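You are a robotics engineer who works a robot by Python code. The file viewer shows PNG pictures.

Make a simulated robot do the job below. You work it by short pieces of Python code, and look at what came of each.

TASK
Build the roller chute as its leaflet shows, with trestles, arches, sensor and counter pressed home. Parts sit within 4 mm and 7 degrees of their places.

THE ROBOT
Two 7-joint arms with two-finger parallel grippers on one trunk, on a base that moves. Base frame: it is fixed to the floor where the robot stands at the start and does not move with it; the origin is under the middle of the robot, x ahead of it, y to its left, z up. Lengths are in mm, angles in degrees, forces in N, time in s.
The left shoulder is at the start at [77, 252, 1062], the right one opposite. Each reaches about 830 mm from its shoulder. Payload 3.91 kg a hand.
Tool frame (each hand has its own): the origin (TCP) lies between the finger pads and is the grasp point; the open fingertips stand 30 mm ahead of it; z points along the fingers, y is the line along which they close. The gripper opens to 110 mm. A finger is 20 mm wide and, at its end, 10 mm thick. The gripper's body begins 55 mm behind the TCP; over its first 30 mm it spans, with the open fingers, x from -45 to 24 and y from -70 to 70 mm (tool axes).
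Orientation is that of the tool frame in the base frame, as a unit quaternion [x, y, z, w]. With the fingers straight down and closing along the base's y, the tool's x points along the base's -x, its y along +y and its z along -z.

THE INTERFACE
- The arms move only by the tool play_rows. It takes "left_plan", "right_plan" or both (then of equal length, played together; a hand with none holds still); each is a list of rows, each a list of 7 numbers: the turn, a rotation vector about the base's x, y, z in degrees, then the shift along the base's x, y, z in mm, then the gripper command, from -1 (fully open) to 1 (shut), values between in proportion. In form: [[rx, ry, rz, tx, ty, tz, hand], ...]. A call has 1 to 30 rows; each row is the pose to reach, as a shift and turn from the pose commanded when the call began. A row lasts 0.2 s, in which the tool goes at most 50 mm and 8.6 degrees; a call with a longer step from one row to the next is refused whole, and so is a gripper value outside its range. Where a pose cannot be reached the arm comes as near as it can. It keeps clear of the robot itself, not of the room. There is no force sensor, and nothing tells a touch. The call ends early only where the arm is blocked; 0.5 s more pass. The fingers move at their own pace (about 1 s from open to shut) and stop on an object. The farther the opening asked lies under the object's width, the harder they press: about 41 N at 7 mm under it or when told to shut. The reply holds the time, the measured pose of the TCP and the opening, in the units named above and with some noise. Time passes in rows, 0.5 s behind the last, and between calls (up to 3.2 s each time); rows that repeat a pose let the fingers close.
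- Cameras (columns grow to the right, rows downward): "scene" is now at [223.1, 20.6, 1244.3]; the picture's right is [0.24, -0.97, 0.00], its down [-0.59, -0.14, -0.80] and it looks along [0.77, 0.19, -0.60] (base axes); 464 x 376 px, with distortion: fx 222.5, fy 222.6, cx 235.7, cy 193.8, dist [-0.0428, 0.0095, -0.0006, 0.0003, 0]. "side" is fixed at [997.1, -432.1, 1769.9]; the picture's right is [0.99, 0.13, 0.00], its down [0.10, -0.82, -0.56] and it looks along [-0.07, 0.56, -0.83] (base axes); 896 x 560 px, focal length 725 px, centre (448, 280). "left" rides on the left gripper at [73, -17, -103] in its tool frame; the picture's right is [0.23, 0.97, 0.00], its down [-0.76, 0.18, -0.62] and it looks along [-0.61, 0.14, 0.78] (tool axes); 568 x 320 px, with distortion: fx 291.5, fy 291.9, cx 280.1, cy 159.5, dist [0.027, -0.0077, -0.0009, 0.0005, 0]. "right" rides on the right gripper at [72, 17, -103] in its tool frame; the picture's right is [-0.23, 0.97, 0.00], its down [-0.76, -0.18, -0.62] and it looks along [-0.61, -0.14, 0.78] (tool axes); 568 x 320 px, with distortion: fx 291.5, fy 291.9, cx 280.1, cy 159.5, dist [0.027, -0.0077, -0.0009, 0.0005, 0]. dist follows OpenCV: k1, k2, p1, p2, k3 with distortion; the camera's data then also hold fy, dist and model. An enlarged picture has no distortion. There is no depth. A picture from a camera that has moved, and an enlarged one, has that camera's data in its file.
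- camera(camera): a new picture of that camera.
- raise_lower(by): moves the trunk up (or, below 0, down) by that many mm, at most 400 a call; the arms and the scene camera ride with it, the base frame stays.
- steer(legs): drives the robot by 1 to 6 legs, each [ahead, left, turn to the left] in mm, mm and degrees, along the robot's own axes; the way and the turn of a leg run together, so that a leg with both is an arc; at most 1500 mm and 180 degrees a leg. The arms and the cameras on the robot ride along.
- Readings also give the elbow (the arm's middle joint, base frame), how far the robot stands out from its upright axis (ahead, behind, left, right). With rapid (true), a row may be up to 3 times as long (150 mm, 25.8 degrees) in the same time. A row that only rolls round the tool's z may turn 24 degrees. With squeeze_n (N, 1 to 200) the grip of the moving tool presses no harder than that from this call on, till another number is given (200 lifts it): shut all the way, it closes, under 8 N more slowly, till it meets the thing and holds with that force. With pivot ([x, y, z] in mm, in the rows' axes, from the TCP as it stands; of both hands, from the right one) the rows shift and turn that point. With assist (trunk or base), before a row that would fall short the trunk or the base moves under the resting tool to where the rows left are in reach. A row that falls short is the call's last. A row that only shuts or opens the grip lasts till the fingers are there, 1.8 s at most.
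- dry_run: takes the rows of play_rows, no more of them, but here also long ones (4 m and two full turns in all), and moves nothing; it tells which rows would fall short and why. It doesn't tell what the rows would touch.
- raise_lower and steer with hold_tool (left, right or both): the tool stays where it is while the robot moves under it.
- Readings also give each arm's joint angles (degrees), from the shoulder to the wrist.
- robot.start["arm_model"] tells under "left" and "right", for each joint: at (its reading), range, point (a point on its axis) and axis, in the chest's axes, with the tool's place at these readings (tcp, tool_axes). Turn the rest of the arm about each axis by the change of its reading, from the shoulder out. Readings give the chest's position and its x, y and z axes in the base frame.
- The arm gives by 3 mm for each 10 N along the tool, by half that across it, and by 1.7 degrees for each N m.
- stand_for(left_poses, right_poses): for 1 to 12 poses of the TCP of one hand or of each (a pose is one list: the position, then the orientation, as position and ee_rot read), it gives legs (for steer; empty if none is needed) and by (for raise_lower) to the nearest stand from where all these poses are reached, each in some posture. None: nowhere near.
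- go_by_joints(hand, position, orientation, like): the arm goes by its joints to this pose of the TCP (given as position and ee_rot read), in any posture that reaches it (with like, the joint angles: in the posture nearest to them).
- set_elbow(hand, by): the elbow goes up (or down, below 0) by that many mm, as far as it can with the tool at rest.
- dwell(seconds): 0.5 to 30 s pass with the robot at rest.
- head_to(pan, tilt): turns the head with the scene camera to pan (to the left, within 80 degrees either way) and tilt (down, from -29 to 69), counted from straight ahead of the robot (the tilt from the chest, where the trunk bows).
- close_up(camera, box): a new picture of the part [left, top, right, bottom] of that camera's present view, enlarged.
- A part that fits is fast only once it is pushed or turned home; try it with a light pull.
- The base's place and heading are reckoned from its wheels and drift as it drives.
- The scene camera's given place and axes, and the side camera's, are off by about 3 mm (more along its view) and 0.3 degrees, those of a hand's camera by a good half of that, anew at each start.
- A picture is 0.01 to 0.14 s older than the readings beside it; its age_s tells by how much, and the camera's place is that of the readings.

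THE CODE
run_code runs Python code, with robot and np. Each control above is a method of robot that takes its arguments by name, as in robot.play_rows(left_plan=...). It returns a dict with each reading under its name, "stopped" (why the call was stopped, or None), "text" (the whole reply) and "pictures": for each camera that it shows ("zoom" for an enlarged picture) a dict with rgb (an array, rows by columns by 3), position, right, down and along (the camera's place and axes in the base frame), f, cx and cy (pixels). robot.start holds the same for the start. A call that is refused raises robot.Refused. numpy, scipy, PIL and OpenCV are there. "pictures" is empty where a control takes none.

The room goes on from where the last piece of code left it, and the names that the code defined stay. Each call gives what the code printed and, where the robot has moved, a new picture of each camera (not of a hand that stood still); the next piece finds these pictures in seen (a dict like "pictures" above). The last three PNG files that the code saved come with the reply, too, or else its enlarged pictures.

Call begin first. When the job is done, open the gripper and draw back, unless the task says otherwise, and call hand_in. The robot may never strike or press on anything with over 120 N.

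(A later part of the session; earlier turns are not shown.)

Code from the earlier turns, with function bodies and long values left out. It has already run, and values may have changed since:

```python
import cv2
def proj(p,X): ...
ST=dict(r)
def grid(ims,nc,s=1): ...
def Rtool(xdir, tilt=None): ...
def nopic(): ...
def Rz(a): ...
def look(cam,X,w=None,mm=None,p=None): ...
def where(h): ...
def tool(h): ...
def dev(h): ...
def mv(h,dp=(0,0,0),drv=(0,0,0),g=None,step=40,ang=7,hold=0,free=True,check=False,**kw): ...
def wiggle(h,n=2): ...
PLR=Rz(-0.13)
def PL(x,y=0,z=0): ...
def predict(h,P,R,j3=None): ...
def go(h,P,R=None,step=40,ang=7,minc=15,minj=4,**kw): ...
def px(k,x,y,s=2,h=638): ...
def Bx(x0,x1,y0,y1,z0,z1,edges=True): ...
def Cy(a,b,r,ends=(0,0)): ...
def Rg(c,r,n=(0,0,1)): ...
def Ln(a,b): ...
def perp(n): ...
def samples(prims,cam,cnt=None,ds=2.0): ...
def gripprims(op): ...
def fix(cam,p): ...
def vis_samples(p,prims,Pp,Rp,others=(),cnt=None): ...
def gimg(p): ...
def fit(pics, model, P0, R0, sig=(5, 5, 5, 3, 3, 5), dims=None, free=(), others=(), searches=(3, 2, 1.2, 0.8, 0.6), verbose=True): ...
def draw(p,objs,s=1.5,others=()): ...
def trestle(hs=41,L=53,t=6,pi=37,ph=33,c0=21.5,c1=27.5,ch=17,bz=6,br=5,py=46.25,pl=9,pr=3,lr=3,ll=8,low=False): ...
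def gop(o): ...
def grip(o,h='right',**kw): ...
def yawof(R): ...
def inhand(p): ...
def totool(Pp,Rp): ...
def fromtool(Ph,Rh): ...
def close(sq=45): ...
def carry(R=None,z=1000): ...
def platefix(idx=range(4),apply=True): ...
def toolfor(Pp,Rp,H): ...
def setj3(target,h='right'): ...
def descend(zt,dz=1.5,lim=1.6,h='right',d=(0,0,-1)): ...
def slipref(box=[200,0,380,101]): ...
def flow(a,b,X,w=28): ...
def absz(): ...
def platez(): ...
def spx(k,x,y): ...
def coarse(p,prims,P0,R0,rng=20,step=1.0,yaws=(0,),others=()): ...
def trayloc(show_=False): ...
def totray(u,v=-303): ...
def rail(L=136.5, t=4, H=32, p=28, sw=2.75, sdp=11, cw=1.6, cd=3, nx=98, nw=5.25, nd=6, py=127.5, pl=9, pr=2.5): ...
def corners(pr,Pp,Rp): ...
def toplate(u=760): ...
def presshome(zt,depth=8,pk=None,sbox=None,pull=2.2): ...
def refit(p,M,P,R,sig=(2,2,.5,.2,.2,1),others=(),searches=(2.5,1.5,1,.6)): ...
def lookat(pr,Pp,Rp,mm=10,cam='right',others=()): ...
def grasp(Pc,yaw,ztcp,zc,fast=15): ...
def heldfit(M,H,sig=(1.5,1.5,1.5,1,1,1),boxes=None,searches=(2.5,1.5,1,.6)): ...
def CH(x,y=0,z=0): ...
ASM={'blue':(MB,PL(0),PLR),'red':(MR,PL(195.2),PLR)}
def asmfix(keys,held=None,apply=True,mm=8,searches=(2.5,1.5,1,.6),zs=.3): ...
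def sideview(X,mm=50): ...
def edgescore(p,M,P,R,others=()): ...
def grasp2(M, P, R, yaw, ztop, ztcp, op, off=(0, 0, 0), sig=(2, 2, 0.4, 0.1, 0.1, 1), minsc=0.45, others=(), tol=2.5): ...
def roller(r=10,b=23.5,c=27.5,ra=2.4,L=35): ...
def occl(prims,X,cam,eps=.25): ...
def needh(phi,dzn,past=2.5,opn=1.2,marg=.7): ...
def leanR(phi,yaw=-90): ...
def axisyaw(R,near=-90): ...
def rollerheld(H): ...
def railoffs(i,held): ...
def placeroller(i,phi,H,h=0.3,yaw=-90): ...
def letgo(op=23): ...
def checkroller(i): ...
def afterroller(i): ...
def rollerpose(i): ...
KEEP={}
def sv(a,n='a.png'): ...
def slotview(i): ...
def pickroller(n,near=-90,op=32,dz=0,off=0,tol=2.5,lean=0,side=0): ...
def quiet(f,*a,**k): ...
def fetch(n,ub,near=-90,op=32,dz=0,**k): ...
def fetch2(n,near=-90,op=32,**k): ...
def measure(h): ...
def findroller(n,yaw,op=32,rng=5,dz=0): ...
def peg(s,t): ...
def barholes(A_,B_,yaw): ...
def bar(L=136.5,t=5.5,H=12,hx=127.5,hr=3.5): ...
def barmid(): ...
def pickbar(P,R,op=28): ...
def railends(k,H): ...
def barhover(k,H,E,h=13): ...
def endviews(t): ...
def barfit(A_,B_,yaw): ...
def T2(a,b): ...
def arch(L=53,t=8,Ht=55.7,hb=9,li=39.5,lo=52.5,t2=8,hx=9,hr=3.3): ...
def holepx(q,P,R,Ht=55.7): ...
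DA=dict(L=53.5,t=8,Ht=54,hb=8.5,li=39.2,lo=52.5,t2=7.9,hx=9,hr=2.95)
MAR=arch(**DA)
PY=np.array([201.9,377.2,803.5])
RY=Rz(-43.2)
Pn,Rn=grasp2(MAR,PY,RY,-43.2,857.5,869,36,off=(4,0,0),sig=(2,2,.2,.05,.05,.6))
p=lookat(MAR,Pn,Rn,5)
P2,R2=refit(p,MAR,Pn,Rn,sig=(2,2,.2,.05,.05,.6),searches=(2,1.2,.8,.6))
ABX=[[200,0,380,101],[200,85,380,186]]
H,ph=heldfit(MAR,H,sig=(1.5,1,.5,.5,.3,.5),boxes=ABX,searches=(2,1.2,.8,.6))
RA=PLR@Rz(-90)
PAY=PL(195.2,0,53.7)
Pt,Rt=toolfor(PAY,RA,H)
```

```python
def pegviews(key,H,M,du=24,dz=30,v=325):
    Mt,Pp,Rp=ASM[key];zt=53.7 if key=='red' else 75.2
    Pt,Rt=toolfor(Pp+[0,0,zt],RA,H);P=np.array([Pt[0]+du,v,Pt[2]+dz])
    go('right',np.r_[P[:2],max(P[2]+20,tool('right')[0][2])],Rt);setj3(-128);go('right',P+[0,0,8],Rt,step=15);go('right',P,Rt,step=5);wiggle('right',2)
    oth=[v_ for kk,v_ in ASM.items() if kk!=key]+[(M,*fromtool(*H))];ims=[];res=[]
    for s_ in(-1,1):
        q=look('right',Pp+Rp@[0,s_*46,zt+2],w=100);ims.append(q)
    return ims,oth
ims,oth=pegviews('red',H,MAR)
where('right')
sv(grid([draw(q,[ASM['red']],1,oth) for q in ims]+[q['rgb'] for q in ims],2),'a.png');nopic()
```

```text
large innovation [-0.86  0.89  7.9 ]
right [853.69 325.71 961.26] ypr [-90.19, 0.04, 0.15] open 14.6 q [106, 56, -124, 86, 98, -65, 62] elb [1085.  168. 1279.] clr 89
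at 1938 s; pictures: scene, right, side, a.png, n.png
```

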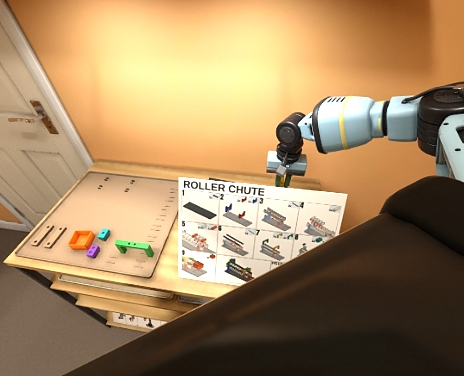

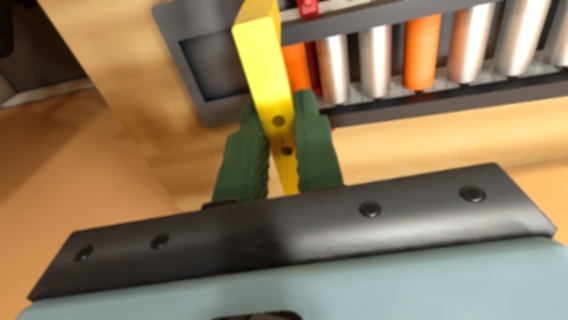

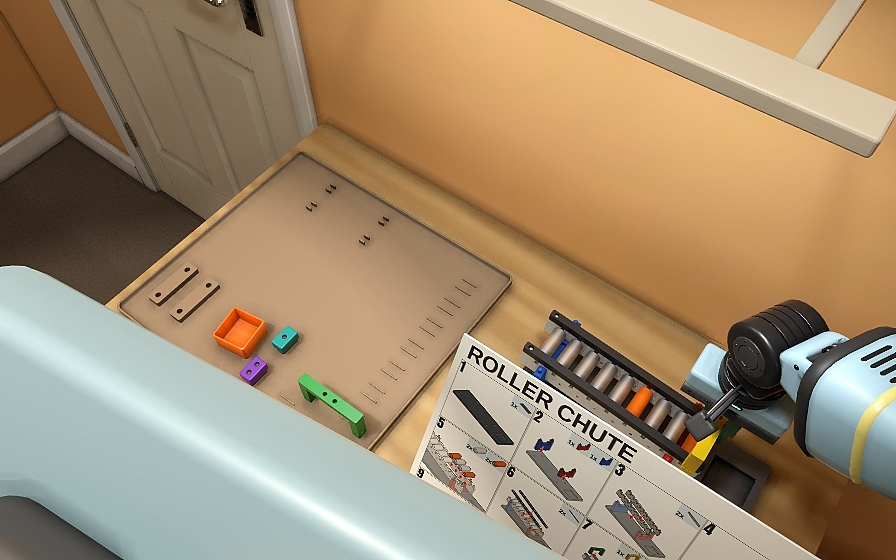

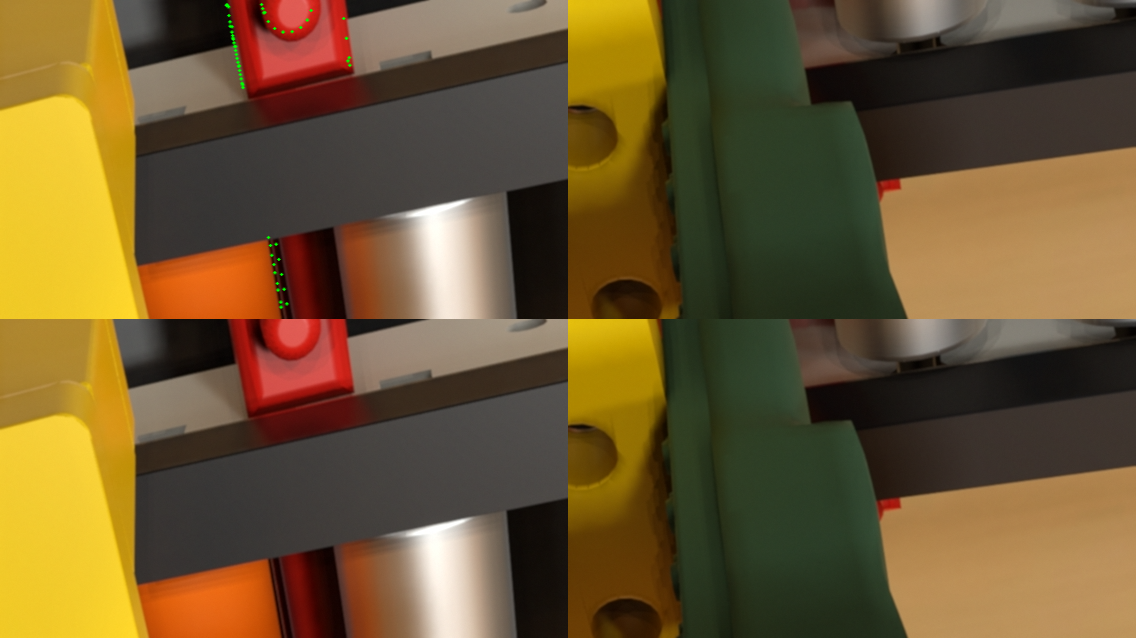

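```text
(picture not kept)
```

```python
def pegtop(zt): return [Rg((0,0,zt+9),2.75)]
def pegviews(key,H,M,du=-22,dz=34):
    Mt,Pp,Rp=ASM[key];zt=53.7 if key=='red' else 75.2
    Pt,Rt=toolfor(Pp+[0,0,zt],RA,H);ims=[];res=[];o=[]
    for s_,v in((1,405),(-1,323)):
        P=np.array([Pt[0]+du,v,Pt[2]+dz])
        go('right',np.r_[P[:2],max(P[2],tool('right')[0][2])],Rt,step=25);go('right',P,Rt,step=8);wiggle('right',2)
        oth=[v_ for kk,v_ in ASM.items() if kk!=key]+[(M,*fromtool(*H))]
        q=look('right',Pp+Rp@[0,s_*46,zt+2],w=100);ims.append((q,oth))
        Pq,Rq,_=fit([q],Mt,Pp,Rp,sig=(2,2,.1,.02,.02,.02),others=oth,searches=(2,1.2,.8,.6));res.append(Pq-Pp);o.append(draw(q,[(Mt,Pq,Rq)],1,oth))
    print(np.round(res,2).tolist());sv(grid(o+[q['rgb'] for q,_ in ims],2),'a.png');return np.array(res),ims
mv('right',[0,0,6])
E,ims=pegviews('red',H,MAR);where('right');nopic()
```

```text
fit dx [ 0.  0. -0.  0.  0.  0.] n 5 of 5 med 0.06 sd [0.18 2.   0.1  0.02 0.02 0.02] {}
fit dx [ 0.07  0.1  -0.   -0.   -0.   -0.  ] n 47 of 47 med 0.07 sd [0.12 0.1  0.1  0.02 0.02 0.02] {}
[[0.0, 0.0, 0.0], [0.07, 0.1, -0.0]]
right [806.7  323.21 964.93] ypr [-90.27, 0.28, 0.17] open 14.6 q [104, 49, -121, 82, 98, -66, 65] elb [1049.  176. 1276.] clr 90
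at 1953 s; pictures: scene, right, side, a.png, n.png
```

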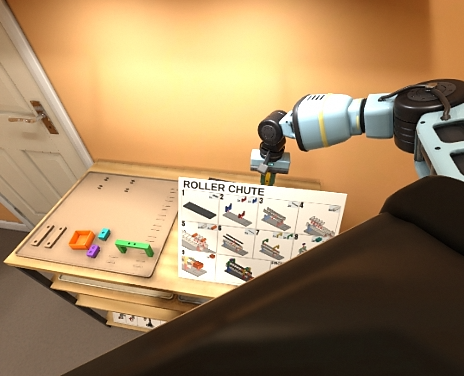

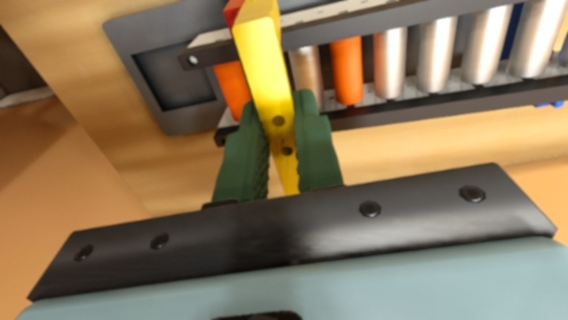

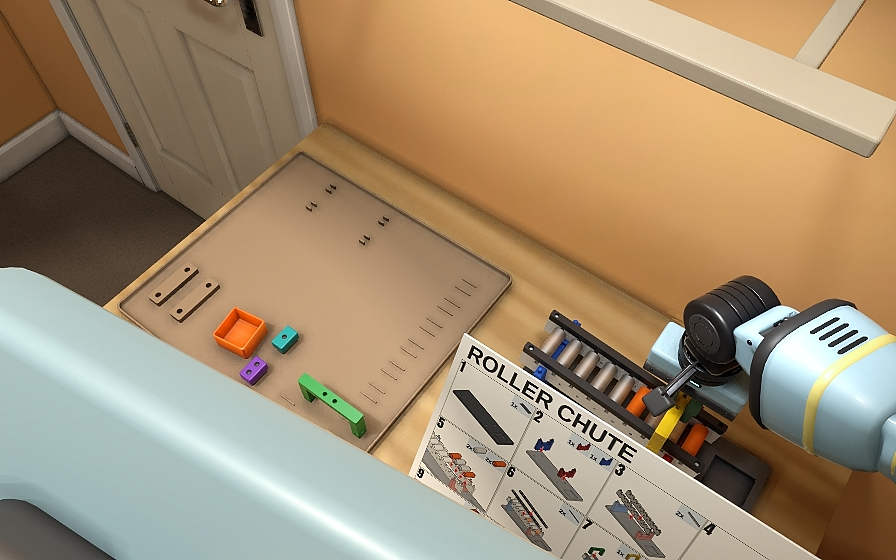

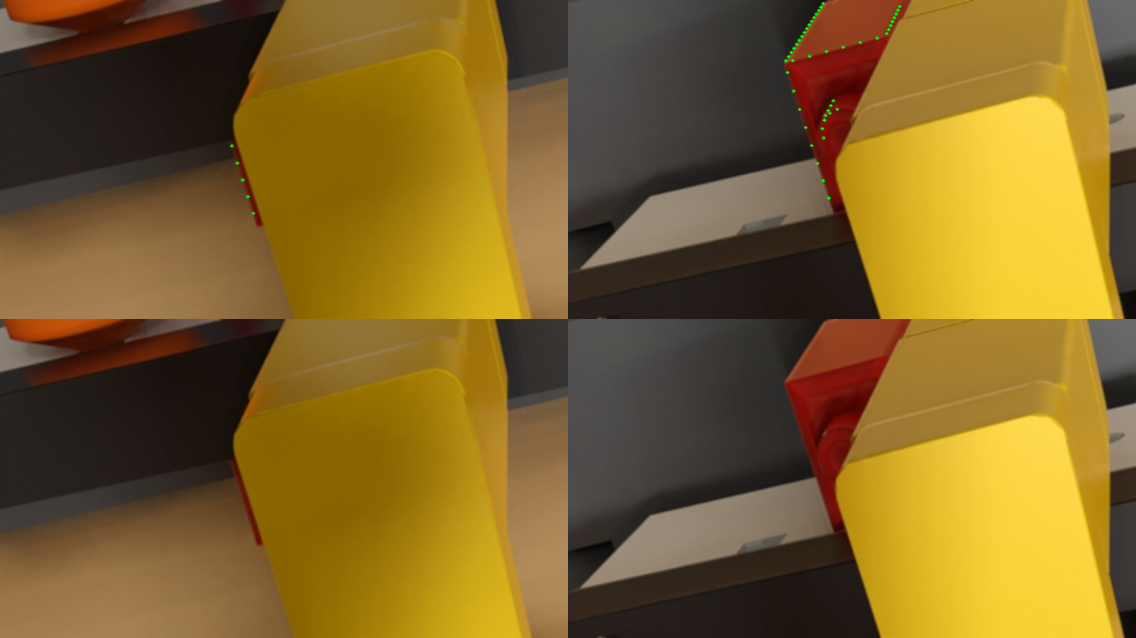

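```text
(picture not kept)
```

```python
def pegviews(key,H,M,du=14,dz=34,vs_=((1,403),(-1,318))):
    Mt,Pp,Rp=ASM[key];zt=53.7 if key=='red' else 75.2
    Pt,Rt=toolfor(Pp+[0,0,zt],RA,H);ims=[];res=[];o=[]
    for s_,v in vs_:
        P=np.array([Pt[0]+du,v,Pt[2]+dz])
        go('right',np.r_[P[:2],max(P[2],tool('right')[0][2])],Rt,step=25);go('right',P,Rt,step=8);wiggle('right',2)
        oth=[v_ for kk,v_ in ASM.items() if kk!=key]+[(M,*fromtool(*H))]
        q=look('right',Pp+Rp@[0,s_*46,zt+2],w=100);ims.append((q,oth))
        Pq,Rq,_=fit([q],Mt,Pp,Rp,sig=(2,2,.1,.02,.02,.02),others=oth,searches=(2,1.2,.8,.6));res.append(Pq-Pp);o.append(draw(q,[(Mt,Pq,Rq)],1,oth))
    print(np.round(res,2).tolist());sv(grid(o+[q['rgb'] for q,_ in ims],2),'a.png');return np.array(res),ims
print(predict('right',[843,318,965],Rtool(-90)))
E,ims=pegviews('red',H,MAR);where('right');nopic()
```

```text
(array([ 104.45,   55.57, -120.7 ,   87.27,   96.18,  -66.31,   64.14]), np.float64(27.637528110629074), np.float64(26.299999999999997), np.float64(2.992213700585786e-13))
fit dx [-0.59  0.3   0.    0.    0.    0.  ] n 50 of 51 med 0.10 sd [0.08 0.13 0.1  0.02 0.02 0.02] {}
fit dx [-0.04  0.24  0.   -0.    0.    0.  ] n 53 of 54 med 0.09 sd [0.08 0.11 0.1  0.02 0.02 0.02] {}
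[[-0.59, 0.3, 0.0], [-0.04, 0.24, 0.0]]
right [843.   317.95 964.85] ypr [-90.13, 0.21, 0.34] open 14.6 q [105, 55, -122, 87, 96, -66, 65] elb [1082.  169. 1278.] clr 86
at 1971 s; pictures: scene, right, side, a.png, n.png
```

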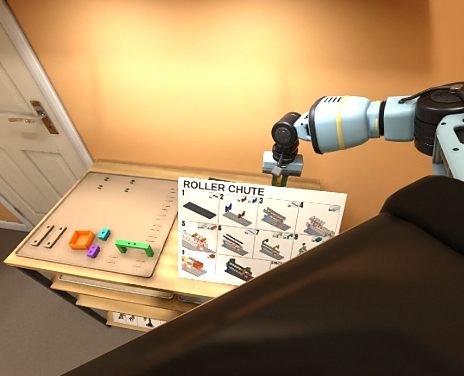

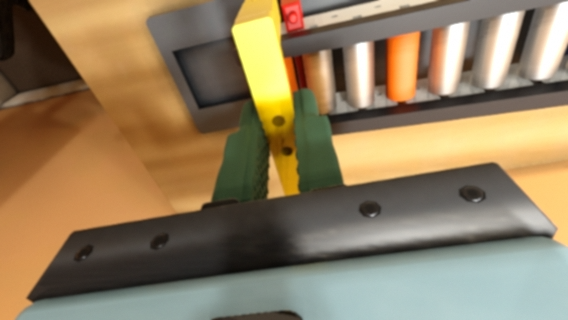

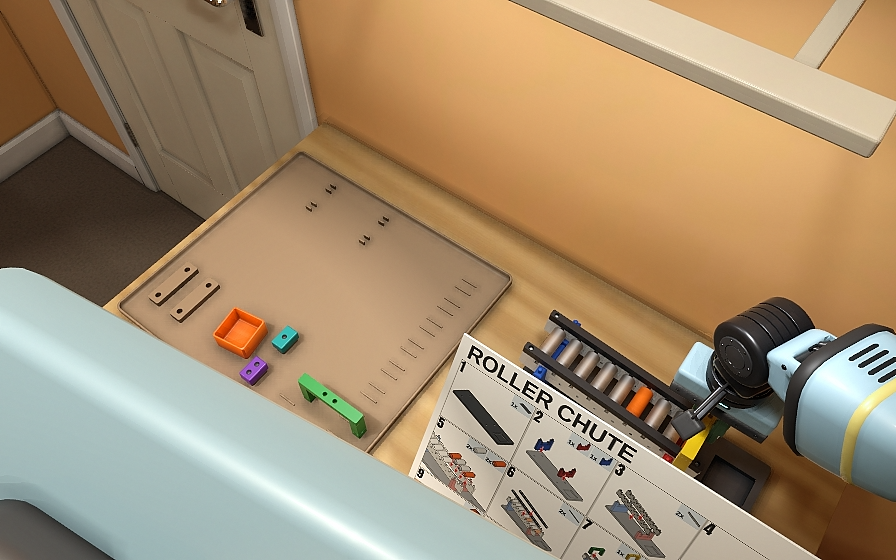

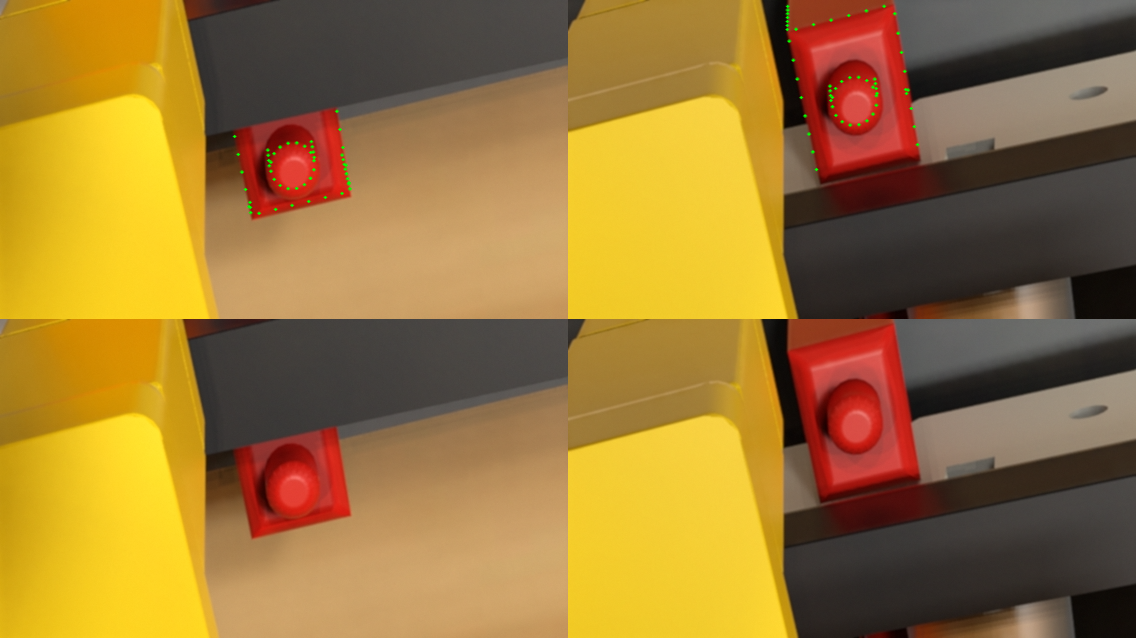

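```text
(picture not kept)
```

```python
Pt,Rt=toolfor(PAY+[-.2,.4,0],Rz(.15)@RA,H)
go('right',Pt+[0,0,34],Rt,step=10);go('right',Pt+[0,0,25],Rt,step=5);wiggle('right',2);where('right')
ok=descend(Pt[2]+12,1.6,lim=1.7);print(ok)
def archviews(Pp):
    a=sideview(Pp+[0,0,20]);q=look('right',Pp+[0,-40,20],w=130)
    return a,q
a,q=archviews(PAY)
sv(a['rgb'],'a.png');sv(grid([q['rgb'],draw(q,[ASM['red'],(MAR,*fromtool(*H))],1)],2),'a2.png');nopic()
```

```text
right [829.3  331.97 956.06] ypr [-89.79, 0.19, 0.34] open 14.6 q [103, 51, -122, 82, 99, -65, 62] elb [1060.  174. 1273.] clr 88
11.3:(-0.3 -0.7 0.1|0.1 -0.1) 9.7:(-1.4 -0.2 0.5|-0.0 -0.1) 8.1:(-1.7 -0.2 2.0|0.0 -0.1)
CONTACT [-1.71 -0.17  2.02] [ 0.03 -0.07  0.07]
False
at 1985 s; pictures: scene, right, side, a.png, a2.png, n.png
```

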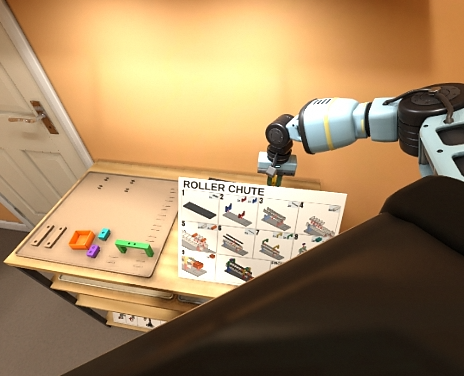

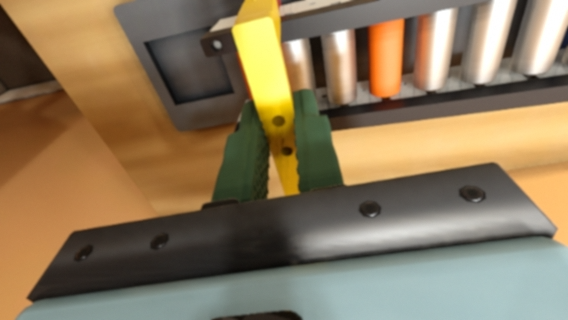

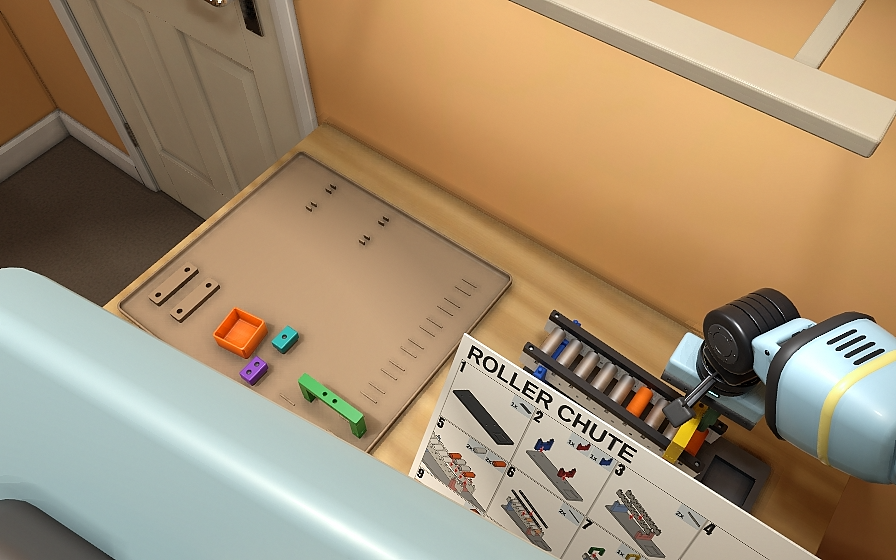

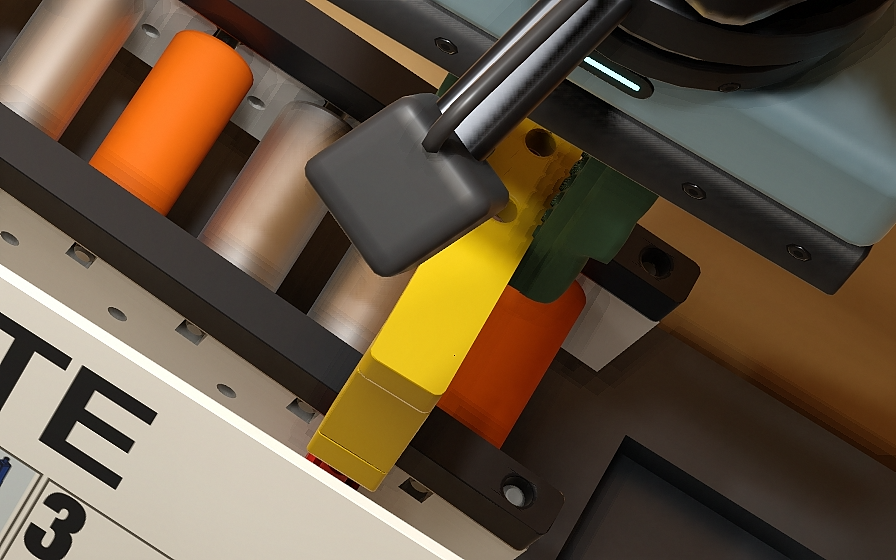

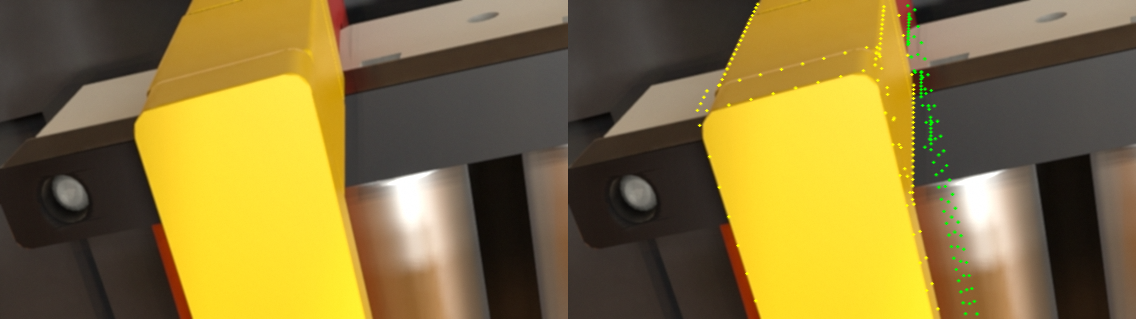

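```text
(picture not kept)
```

```python
for d in (1.5,1.5,1.5,-1.5,1.5):
    mv('right',[0,0,d],free=False);print('%.1f'%(tool('right')[0][2]-Pt[2]),*dev('right'),ST.get('chest position',None))
print([k for k in ST if 'chest' in k or 'trunk' in k])
```

```text
21.6 [-0.54 -0.02  0.1 ] [ 0.06 -0.08  0.1 ] [858.1, -660.4, 1263.5]
23.1 [-0.67 -0.03 -0.16] [-0.   -0.05  0.04] [858.1, -660.4, 1263.5]
24.6 [-0.16  0.07 -0.58] [-0.05 -0.1   0.08] [858.1, -660.4, 1263.5]
23.1 [ 0.39 -0.14  0.77] [ 0.1  -0.03  0.  ] [858.1, -660.4, 1263.5]
24.6 [ 0.29 -0.31 -1.41] [ 0.   -0.03  0.05] [858.1, -660.4, 1263.5]
['trunk travel left (down, up)', 'chest position', 'chest axes']
at 1990 s; pictures: scene, right, side
```

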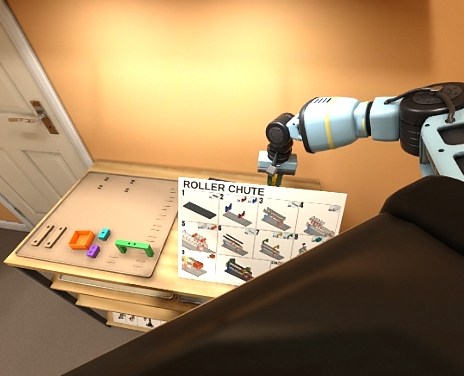

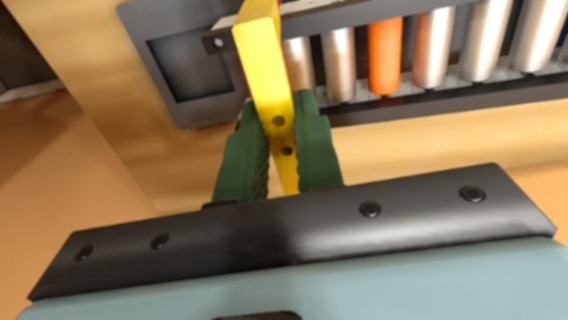

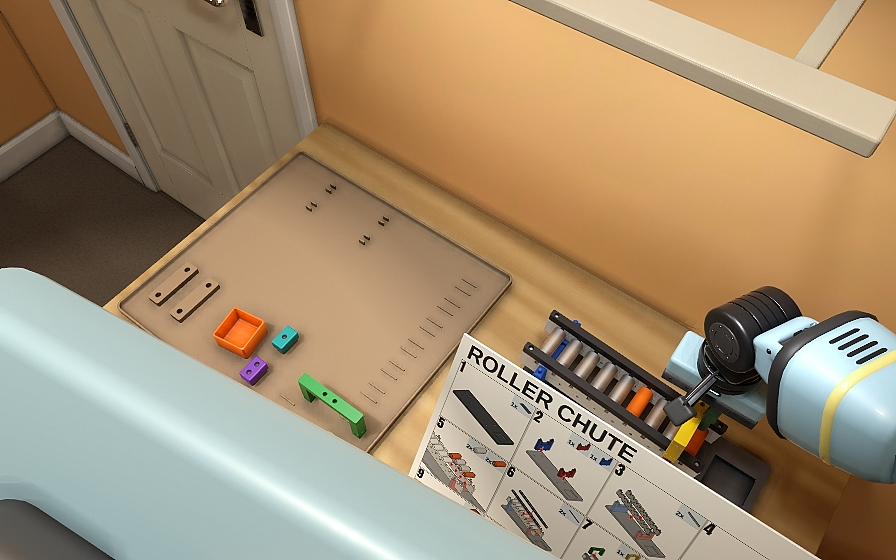

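```python
def track(a,b,X,w=30):
    uv=proj(a,X)[0].round().astype(int);A=a['rgb'].astype(np.float32);B=b['rgb'].astype(np.float32)
    x0,y0=max(uv[0]-w,0),max(uv[1]-w,0);c=cv2.matchTemplate(B,A[y0:uv[1]+w,x0:uv[0]+w],cv2.TM_CCOEFF_NORMED);j,k=np.unravel_index(c.argmax(),c.shape)
    sx=.5*(c[j,k-1]-c[j,k+1])/(c[j,k-1]-2*c[j,k]+c[j,k+1]);sy=.5*(c[j-1,k]-c[j+1,k])/(c[j-1,k]-2*c[j,k]+c[j+1,k])
    d=np.array([k-x0+sx,j-y0+sy]);ez=(proj(a,np.array(X)+[0,0,1])-proj(a,X))[0]
    return d@ez/(ez@ez),(d[0]*ez[1]-d[1]*ez[0])/np.linalg.norm(ez)/(a['f']/((np.array(X)-a['position'])@a['along']))
def trackdown(Xfix,Xtr,steps,lim=2.5,w=30):
    a=sideview(Xfix);z0=tool('right')[0][2];zr=tool('right')[0][2]
    for d in steps:
        mv('right',[0,0,d],free=False);b=sideview(Xfix);dz,dl=track(a,b,Xtr,w);zc=tool('right')[0][2]
        dp,dr=dev('right');print('%.1f lag %.2f side %.2f'%(zc-Pt[2],dz-(zc-z0),dl),dp,dr)
        if dz-(zc-z0)>lim: print('CONTACT');return False,b
    return True,b
Pp,Rp=fromtool(*H)
ok,b=trackdown(PAY+[0,0,20],Pp+Rp@[53.5,8,54],[-1.5,-1.5,-1,-1,-1,-1,-1.5,-1.5],lim=2)
sv(b['rgb'],'a.png');nopic()
```

```text
23.1 lag 0.56 side -0.02 [ 0.36 -0.41 -0.02] [ 0.03 -0.13  0.1 ]
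21.6 lag 0.90 side 0.03 [ 0.18 -0.33  0.6 ] [ 0.06 -0.1   0.01]
20.6 lag 0.72 side 0.03 [-0.46  0.13 -0.15] [ 0.01 -0.01  0.07]
19.6 lag 0.74 side 0.07 [-0.92  0.53 -0.12] [ 0.12 -0.06  0.11]
18.6 lag 0.53 side 0.09 [-0.32 -0.17  0.09] [ 0.11 -0.11 -0.01]
17.6 lag 0.70 side 0.10 [0.96 0.3  0.19] [ 0.03 -0.15  0.07]
16.1 lag 0.90 side 0.14 [-0.14 -0.41  0.72] [ 0.09 -0.1   0.14]
14.6 lag 0.66 side 0.18 [-1.58  0.15 -0.56] [-0.01 -0.07  0.1 ]
at 1998 s; pictures: scene, right, side, a.png, n.png
```

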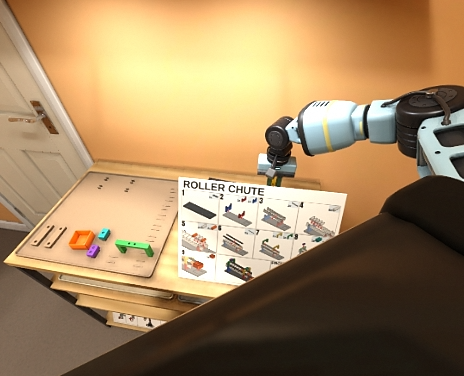

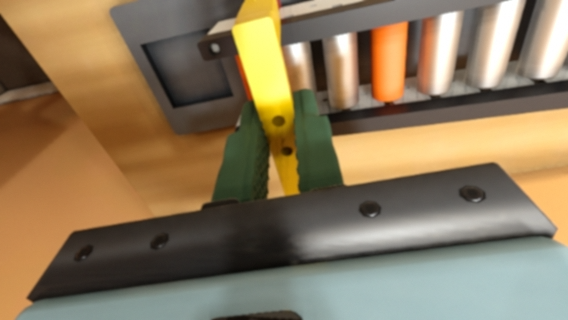

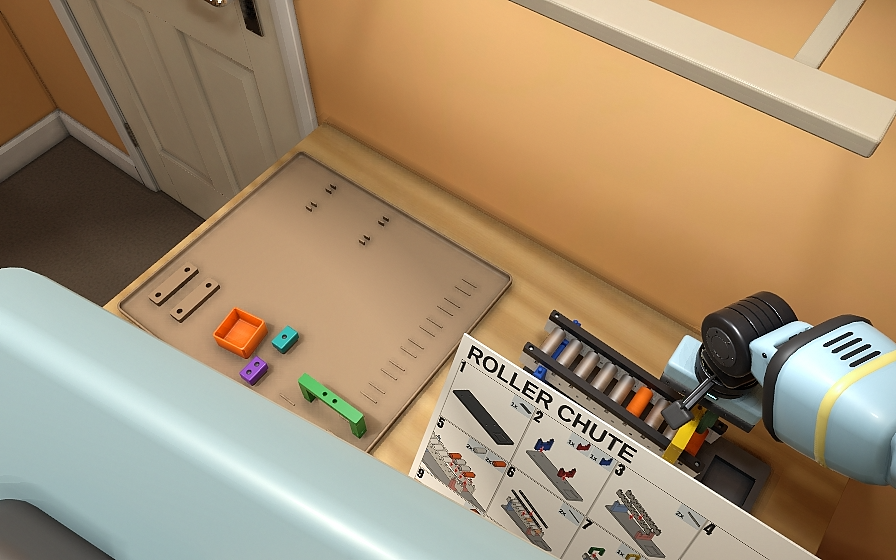

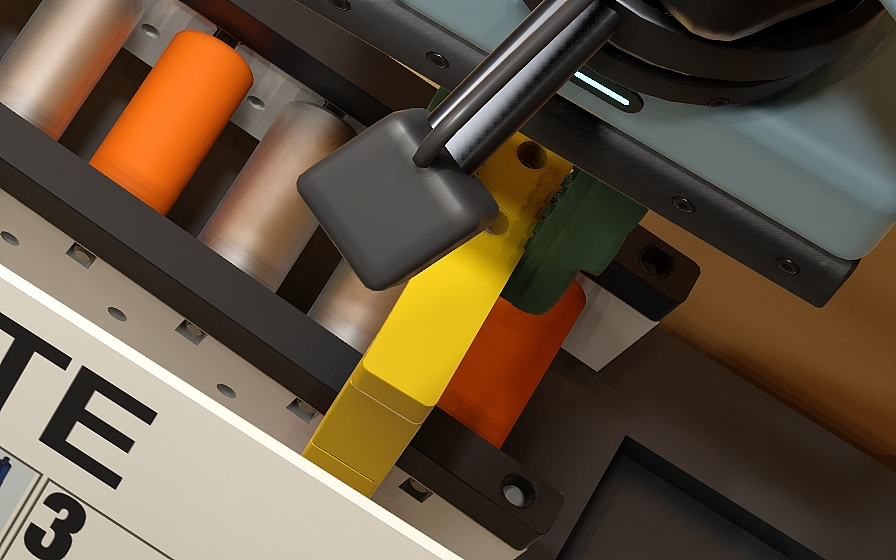

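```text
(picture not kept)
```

```python
Pp,Rp=fromtool(*H)
ok,b=trackdown(PAY+[0,0,20],Pp+Rp@[53.5,8,54],[-1.5]*10,lim=2)
sv(b['rgb'],'a.png');nopic()
```

```text
13.1 lag 0.32 side 0.01 [0.22 0.47 0.41] [ 0.01 -0.07 -0.  ]
11.6 lag 0.81 side 0.03 [ 0.27 -0.22  1.61] [-0.05 -0.08  0.05]
10.1 lag -0.20 side 0.22 [-0.92 -1.15  1.39] [-0.15  0.   -0.16]
8.6 lag 1.33 side 0.32 [-0.49 -0.81  1.36] [-0.21 -0.09 -0.06]
7.1 lag 0.56 side 0.24 [ 0.17 -0.3   0.7 ] [-0.01 -0.09 -0.04]
5.6 lag 0.82 side 0.28 [-1.27 -0.27  0.77] [-0.14 -0.02 -0.1 ]
4.1 lag -0.21 side 0.24 [-0.99 -0.65  0.35] [-0.3   0.01 -0.13]
2.6 lag 1.28 side 0.29 [-1.05 -0.69  1.87] [-0.26 -0.01 -0.12]
1.1 lag 2.48 side 0.24 [-1.07 -0.72  3.38] [-0.25 -0.02 -0.12]
CONTACT
at 2006 s; pictures: scene, right, side, a.png, n.png
```

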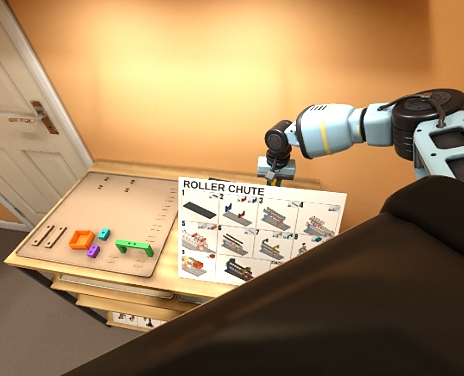

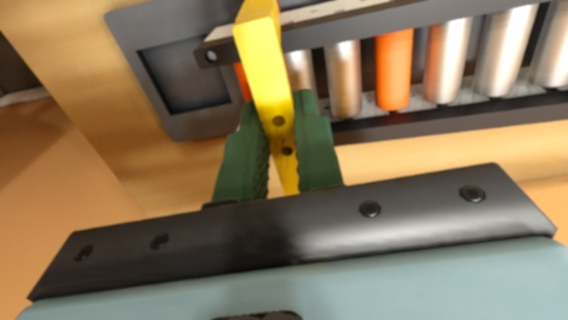

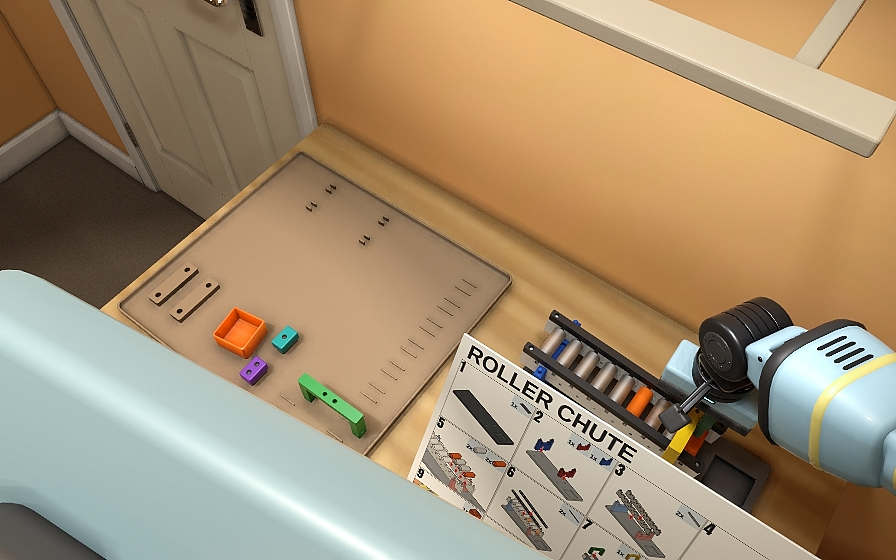

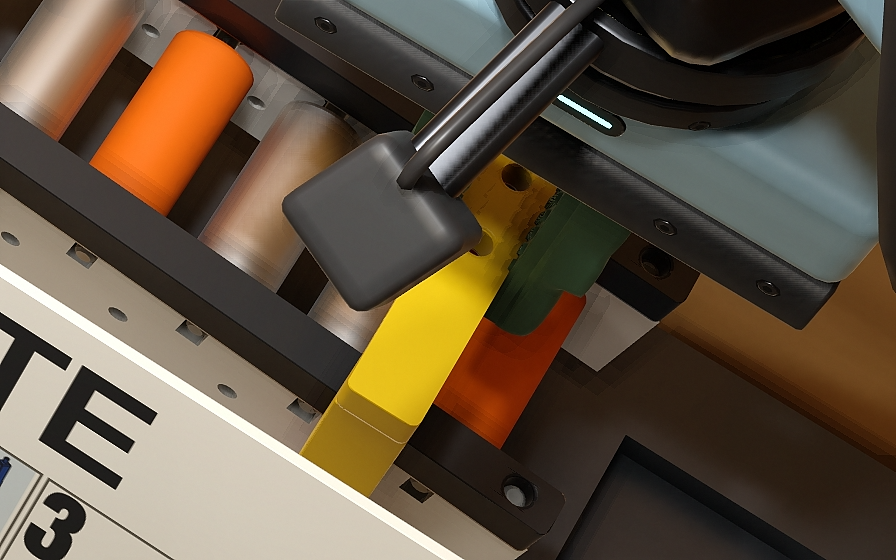

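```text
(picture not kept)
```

```python
def pressdown(Xfix,Xtr,steps,w=30,a=None):
    a=a or sideview(Xfix)
    for d in steps:
        mv('right',[0,0,d],free=False);b=sideview(Xfix);dz,dl=track(a,b,Xtr,w);zc=tool('right')[0][2]
        dp,dr=dev('right');print('cmd %.1f real %.2f | part moved %.2f side %.2f'%(zc-Pt[2],absz()-Pt[2],dz,dl),dp,dr)
    return a,b
Pp,Rp=fromtool(*H);XT=Pp+Rp@[53.5,8,54]+[0,0,3]
s0=slipref()
a0,b=pressdown(PAY+[0,0,20],XT,[-1.5]*6)
print(flow(s0,slipref(),H[0]+H[1]@[53.5,-8,54]))
sv(b['rgb'],'a.png');nopic()
```

```text
cmd -0.4 real 4.44 | part moved 0.03 side 0.05 [-1.09 -0.74  4.84] [-0.24 -0.04 -0.12]
cmd -1.9 real 4.45 | part moved 0.04 side 0.06 [-1.08 -0.73  6.35] [-0.24 -0.06 -0.12]
cmd -3.4 real 4.10 | part moved -0.53 side 0.05 [-0.9  -1.18  7.5 ] [-0.13 -0.02 -0.18]
cmd -4.9 real 4.13 | part moved 0.06 side 0.13 [-0.89 -1.15  9.03] [-0.18 -0.06 -0.17]
cmd -6.4 real 4.12 | part moved -0.47 side 0.10 [-0.89 -1.17 10.51] [-0.12 -0.04 -0.15]
cmd -7.9 real 4.08 | part moved -0.33 side 0.07 [-0.93 -1.25 11.98] [-0.11 -0.01 -0.15]
(array([0., 0.]), 1.0)
at 2011 s; pictures: scene, side, a.png, n.png
```

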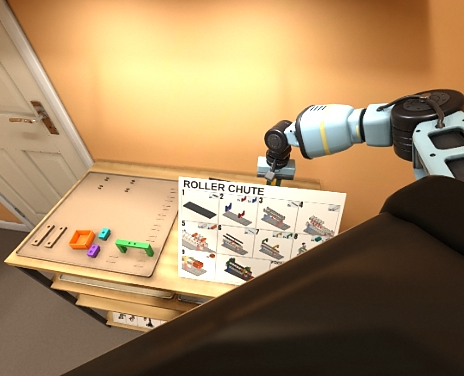

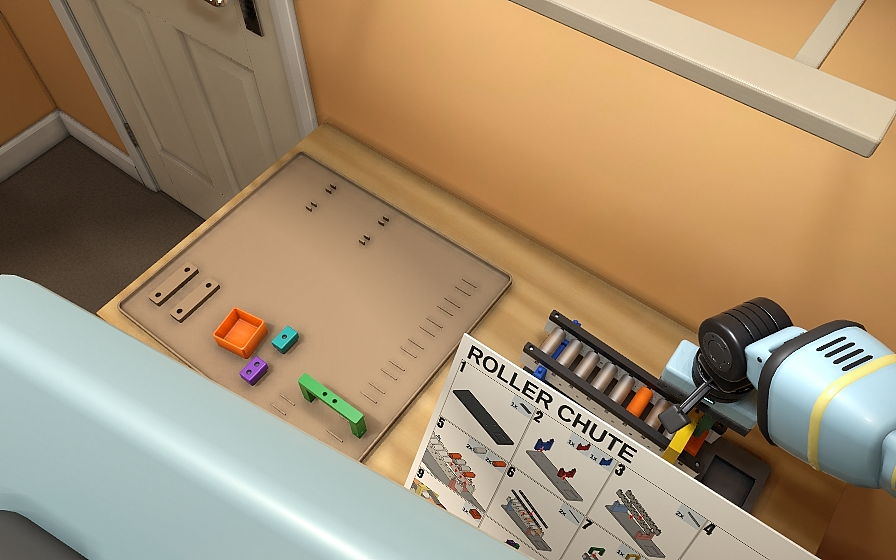

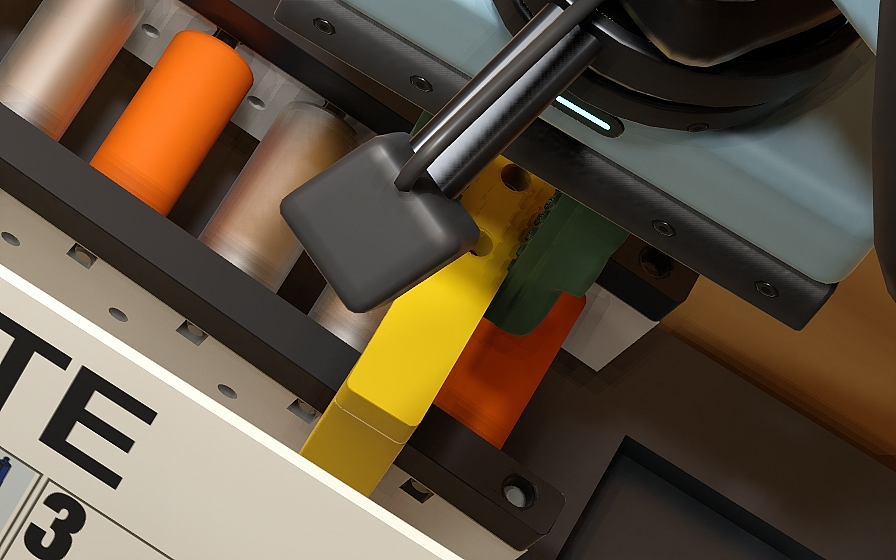

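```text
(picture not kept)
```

```python
mv('right',[0,0,11.4],free=False,step=2);print('cmd %.1f real %.2f'%(tool('right')[0][2]-Pt[2],absz()-Pt[2]),*dev('right'))
_,b=pressdown(PAY+[0,0,20],XT,[1,1,1,1,-4],a=a0)
print(flow(s0,slipref(),H[0]+H[1]@[53.5,-8,54]));nopic()
```

```text
cmd 3.5 real 4.91 [-0.94 -0.79  1.41] [-0.12  0.05 -0.11]
cmd 4.5 real 4.91 | part moved -0.25 side -0.07 [-0.97 -0.76  0.41] [-0.13  0.05 -0.11]
cmd 5.5 real 4.95 | part moved -0.00 side -0.11 [-0.96 -0.64 -0.56] [-0.21  0.04 -0.11]
cmd 6.5 real 4.94 | part moved 0.34 side -0.04 [-0.9  -0.58 -1.56] [-0.22  0.04 -0.11]
cmd 7.5 real 7.40 | part moved 3.52 side -0.06 [-0.76 -0.52 -0.1 ] [ 0.25 -0.03  0.01]
cmd 3.5 real 3.86 | part moved 0.26 side -0.16 [ 0.09 -0.25  0.36] [ 0.13  0.02 -0.07]
(array([0., 0.]), 0.99)
at 2018 s; pictures: scene, side, n.png
```

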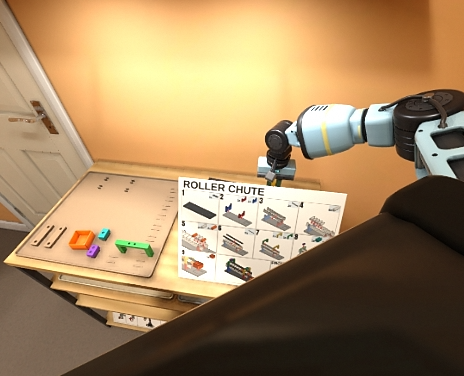

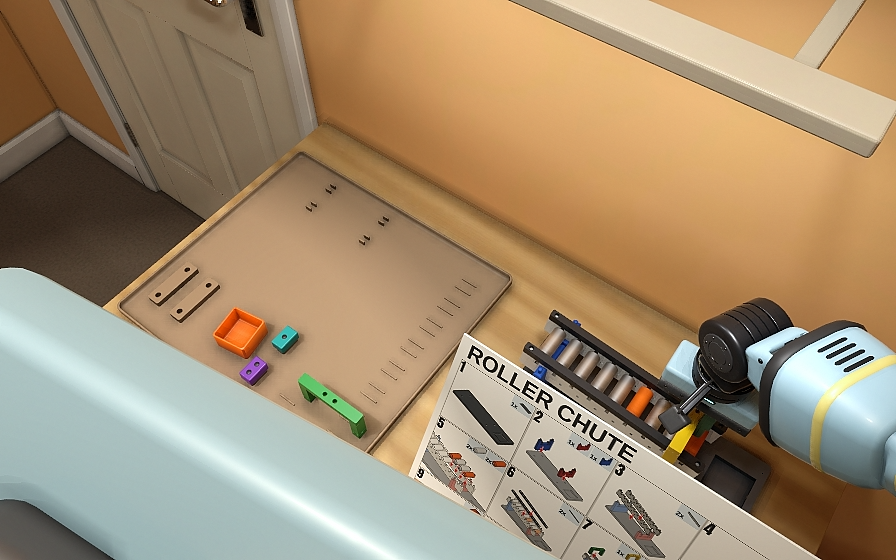

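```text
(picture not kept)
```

```python
print('unpressed pull');_,b=pressdown(PAY+[0,0,20],XT,[1,1,1],a=a0)
print('press');_,b=pressdown(PAY+[0,0,20],XT,[-1.5,-1.5,-1,-1,-1,-1,-1,-1.5,-1.5,-1.5],a=a0);nopic()
```

```text
unpressed pull
cmd 4.5 real 3.87 | part moved 0.26 side -0.16 [ 0.06 -0.28 -0.63] [ 0.15 -0.01 -0.05]
cmd 5.5 real 5.21 | part moved 1.86 side -0.13 [-0.8  -0.11 -0.29] [ 0.03  0.01 -0.01]
cmd 6.5 real 7.90 | part moved 3.59 side -0.56 [-0.43 -1.04  1.4 ] [ 0.18  0.31 -0.21]
press
cmd 5.0 real 6.22 | part moved 2.99 side -0.58 [0.34 0.23 1.21] [-0.17  0.38 -0.27]
cmd 3.5 real 5.24 | part moved 1.08 side -0.63 [-0.04 -0.89  1.74] [ 0.13  0.28 -0.24]
cmd 2.5 real 3.99 | part moved 0.42 side -0.65 [0.57 0.23 1.49] [ 0.03  0.42 -0.26]
cmd 1.5 real 3.90 | part moved 0.45 side -0.65 [0.58 0.32 2.4 ] [-0.04  0.41 -0.26]
cmd 0.5 real 3.73 | part moved 0.46 side -0.44 [0.21 0.33 3.23] [ 0.03  0.21 -0.32]
cmd -0.5 real 3.71 | part moved 0.68 side -0.53 [0.28 0.3  4.21] [ 0.04  0.32 -0.32]
cmd -1.5 real 3.70 | part moved 0.54 side -0.32 [0.07 0.32 5.2 ] [ 0.05  0.15 -0.32]
cmd -3.0 real 3.69 | part moved 0.78 side -0.42 [0.21 0.36 6.68] [ 0.06  0.29 -0.31]
cmd -4.5 real 3.70 | part moved 0.52 side -0.36 [0.08 0.34 8.2 ] [ 0.06  0.22 -0.31]
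cmd -6.0 real 3.66 | part moved 0.52 side -0.37 [0.13 0.35 9.65] [ 0.09  0.24 -0.28]
at 2031 s; pictures: scene, side, n.png
```

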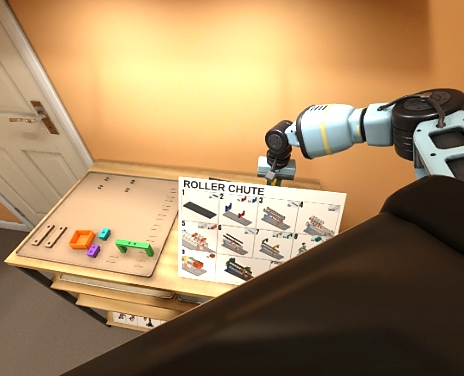

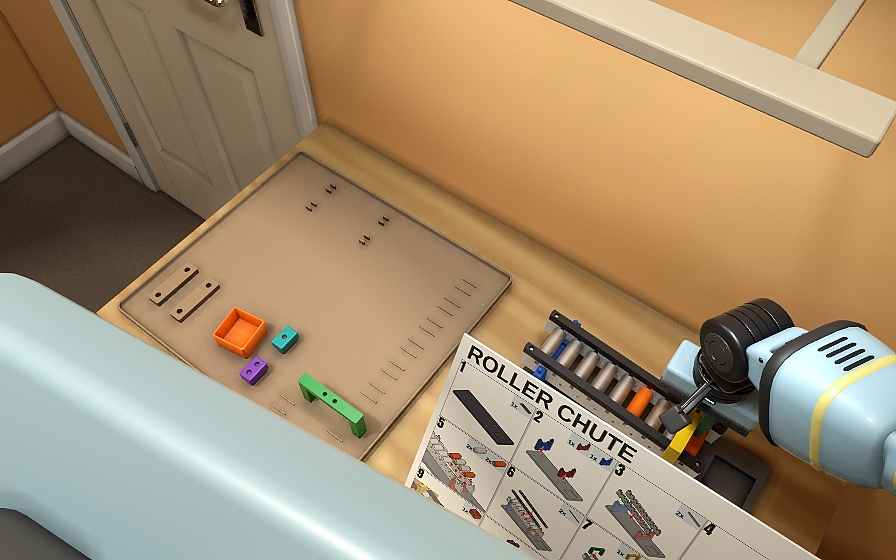

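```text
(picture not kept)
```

```python
_,b=pressdown(PAY+[0,0,20],XT,[-1.5],a=a0)
mv('right',[0,0,11.0],free=False,step=2)
_,b=pressdown(PAY+[0,0,20],XT,[0,1,1,.4,-2.4],a=a0);nopic()
```

```text
cmd -7.5 real 3.67 | part moved 0.54 side -0.33 [ 0.06  0.36 11.16] [ 0.1   0.23 -0.28]
cmd 3.5 real 4.19 | part moved 0.82 side -0.68 [ 0.38 -0.29  0.69] [ 0.12  0.42 -0.22]
cmd 4.5 real 4.20 | part moved 0.81 side -0.69 [ 0.35 -0.31 -0.3 ] [ 0.13  0.41 -0.21]
cmd 5.5 real 5.11 | part moved 1.54 side -0.76 [ 0.09 -0.84 -0.39] [ 0.28  0.33 -0.2 ]
cmd 5.9 real 5.07 | part moved 1.69 side -0.76 [ 0.2  -0.72 -0.83] [ 0.29  0.33 -0.19]
cmd 3.5 real 4.24 | part moved 0.67 side -0.72 [ 0.58 -0.33  0.74] [ 0.1   0.37 -0.18]
at 2038 s; pictures: scene, side, n.png
```

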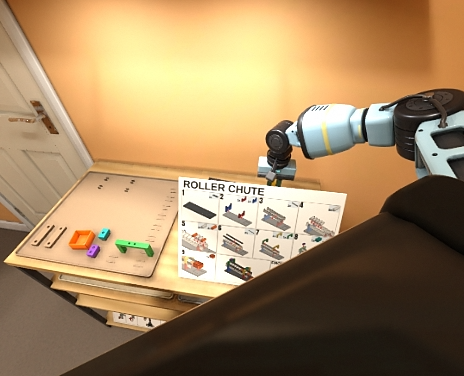

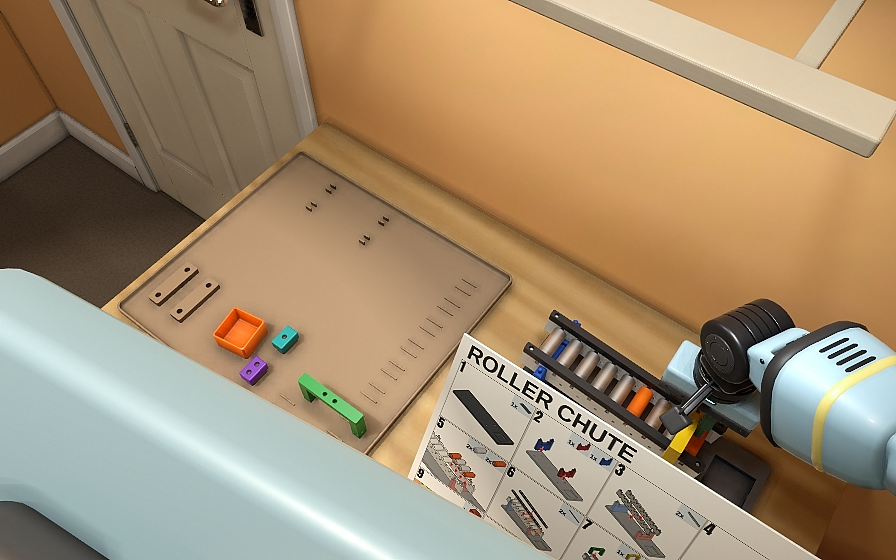

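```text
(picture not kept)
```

```python
grip(34);mv('right',[0,0,25],step=8);mv('right',[0,0,35]);grip(100)
go('right',[835,338,1000],Rtool(0))
J=[]
for s_ in(-1,1):
    X=PAY+[0,s_*46,2];Rt0=Rtool(0)
    P=np.array([X[0]+45,np.clip(X[1]+17+s_*12,310,410),975]);print(predict('right',P,Rt0))
    go('right',P+[0,0,15],Rt0);go('right',P,Rt0);wiggle('right',1);J.append(look('right',X,w=100))
oth=[v for k,v in ASM.items() if k!='red']
sv(grid([q['rgb'] for q in J]+[draw(q,[ASM['red'],(MAR,PAY,RA)],1,oth) for q in J],2),'a.png');nopic()
```

```text
(array([ 104.08,   62.21, -116.8 ,   92.35,   92.82,  -69.67,  -26.2 ]), np.float64(45.06747107627568), np.float64(30.199999999999946), np.float64(3.8947656478669547e-13))
(array([ 100.97,   49.35, -119.3 ,   60.45,  106.12,  -69.28,  -47.65]), np.float64(94.99857855684856), np.float64(27.700000000000003), np.float64(3.853231434290068e-13))
at 2063 s; pictures: scene, right, side, a.png, n.png
```

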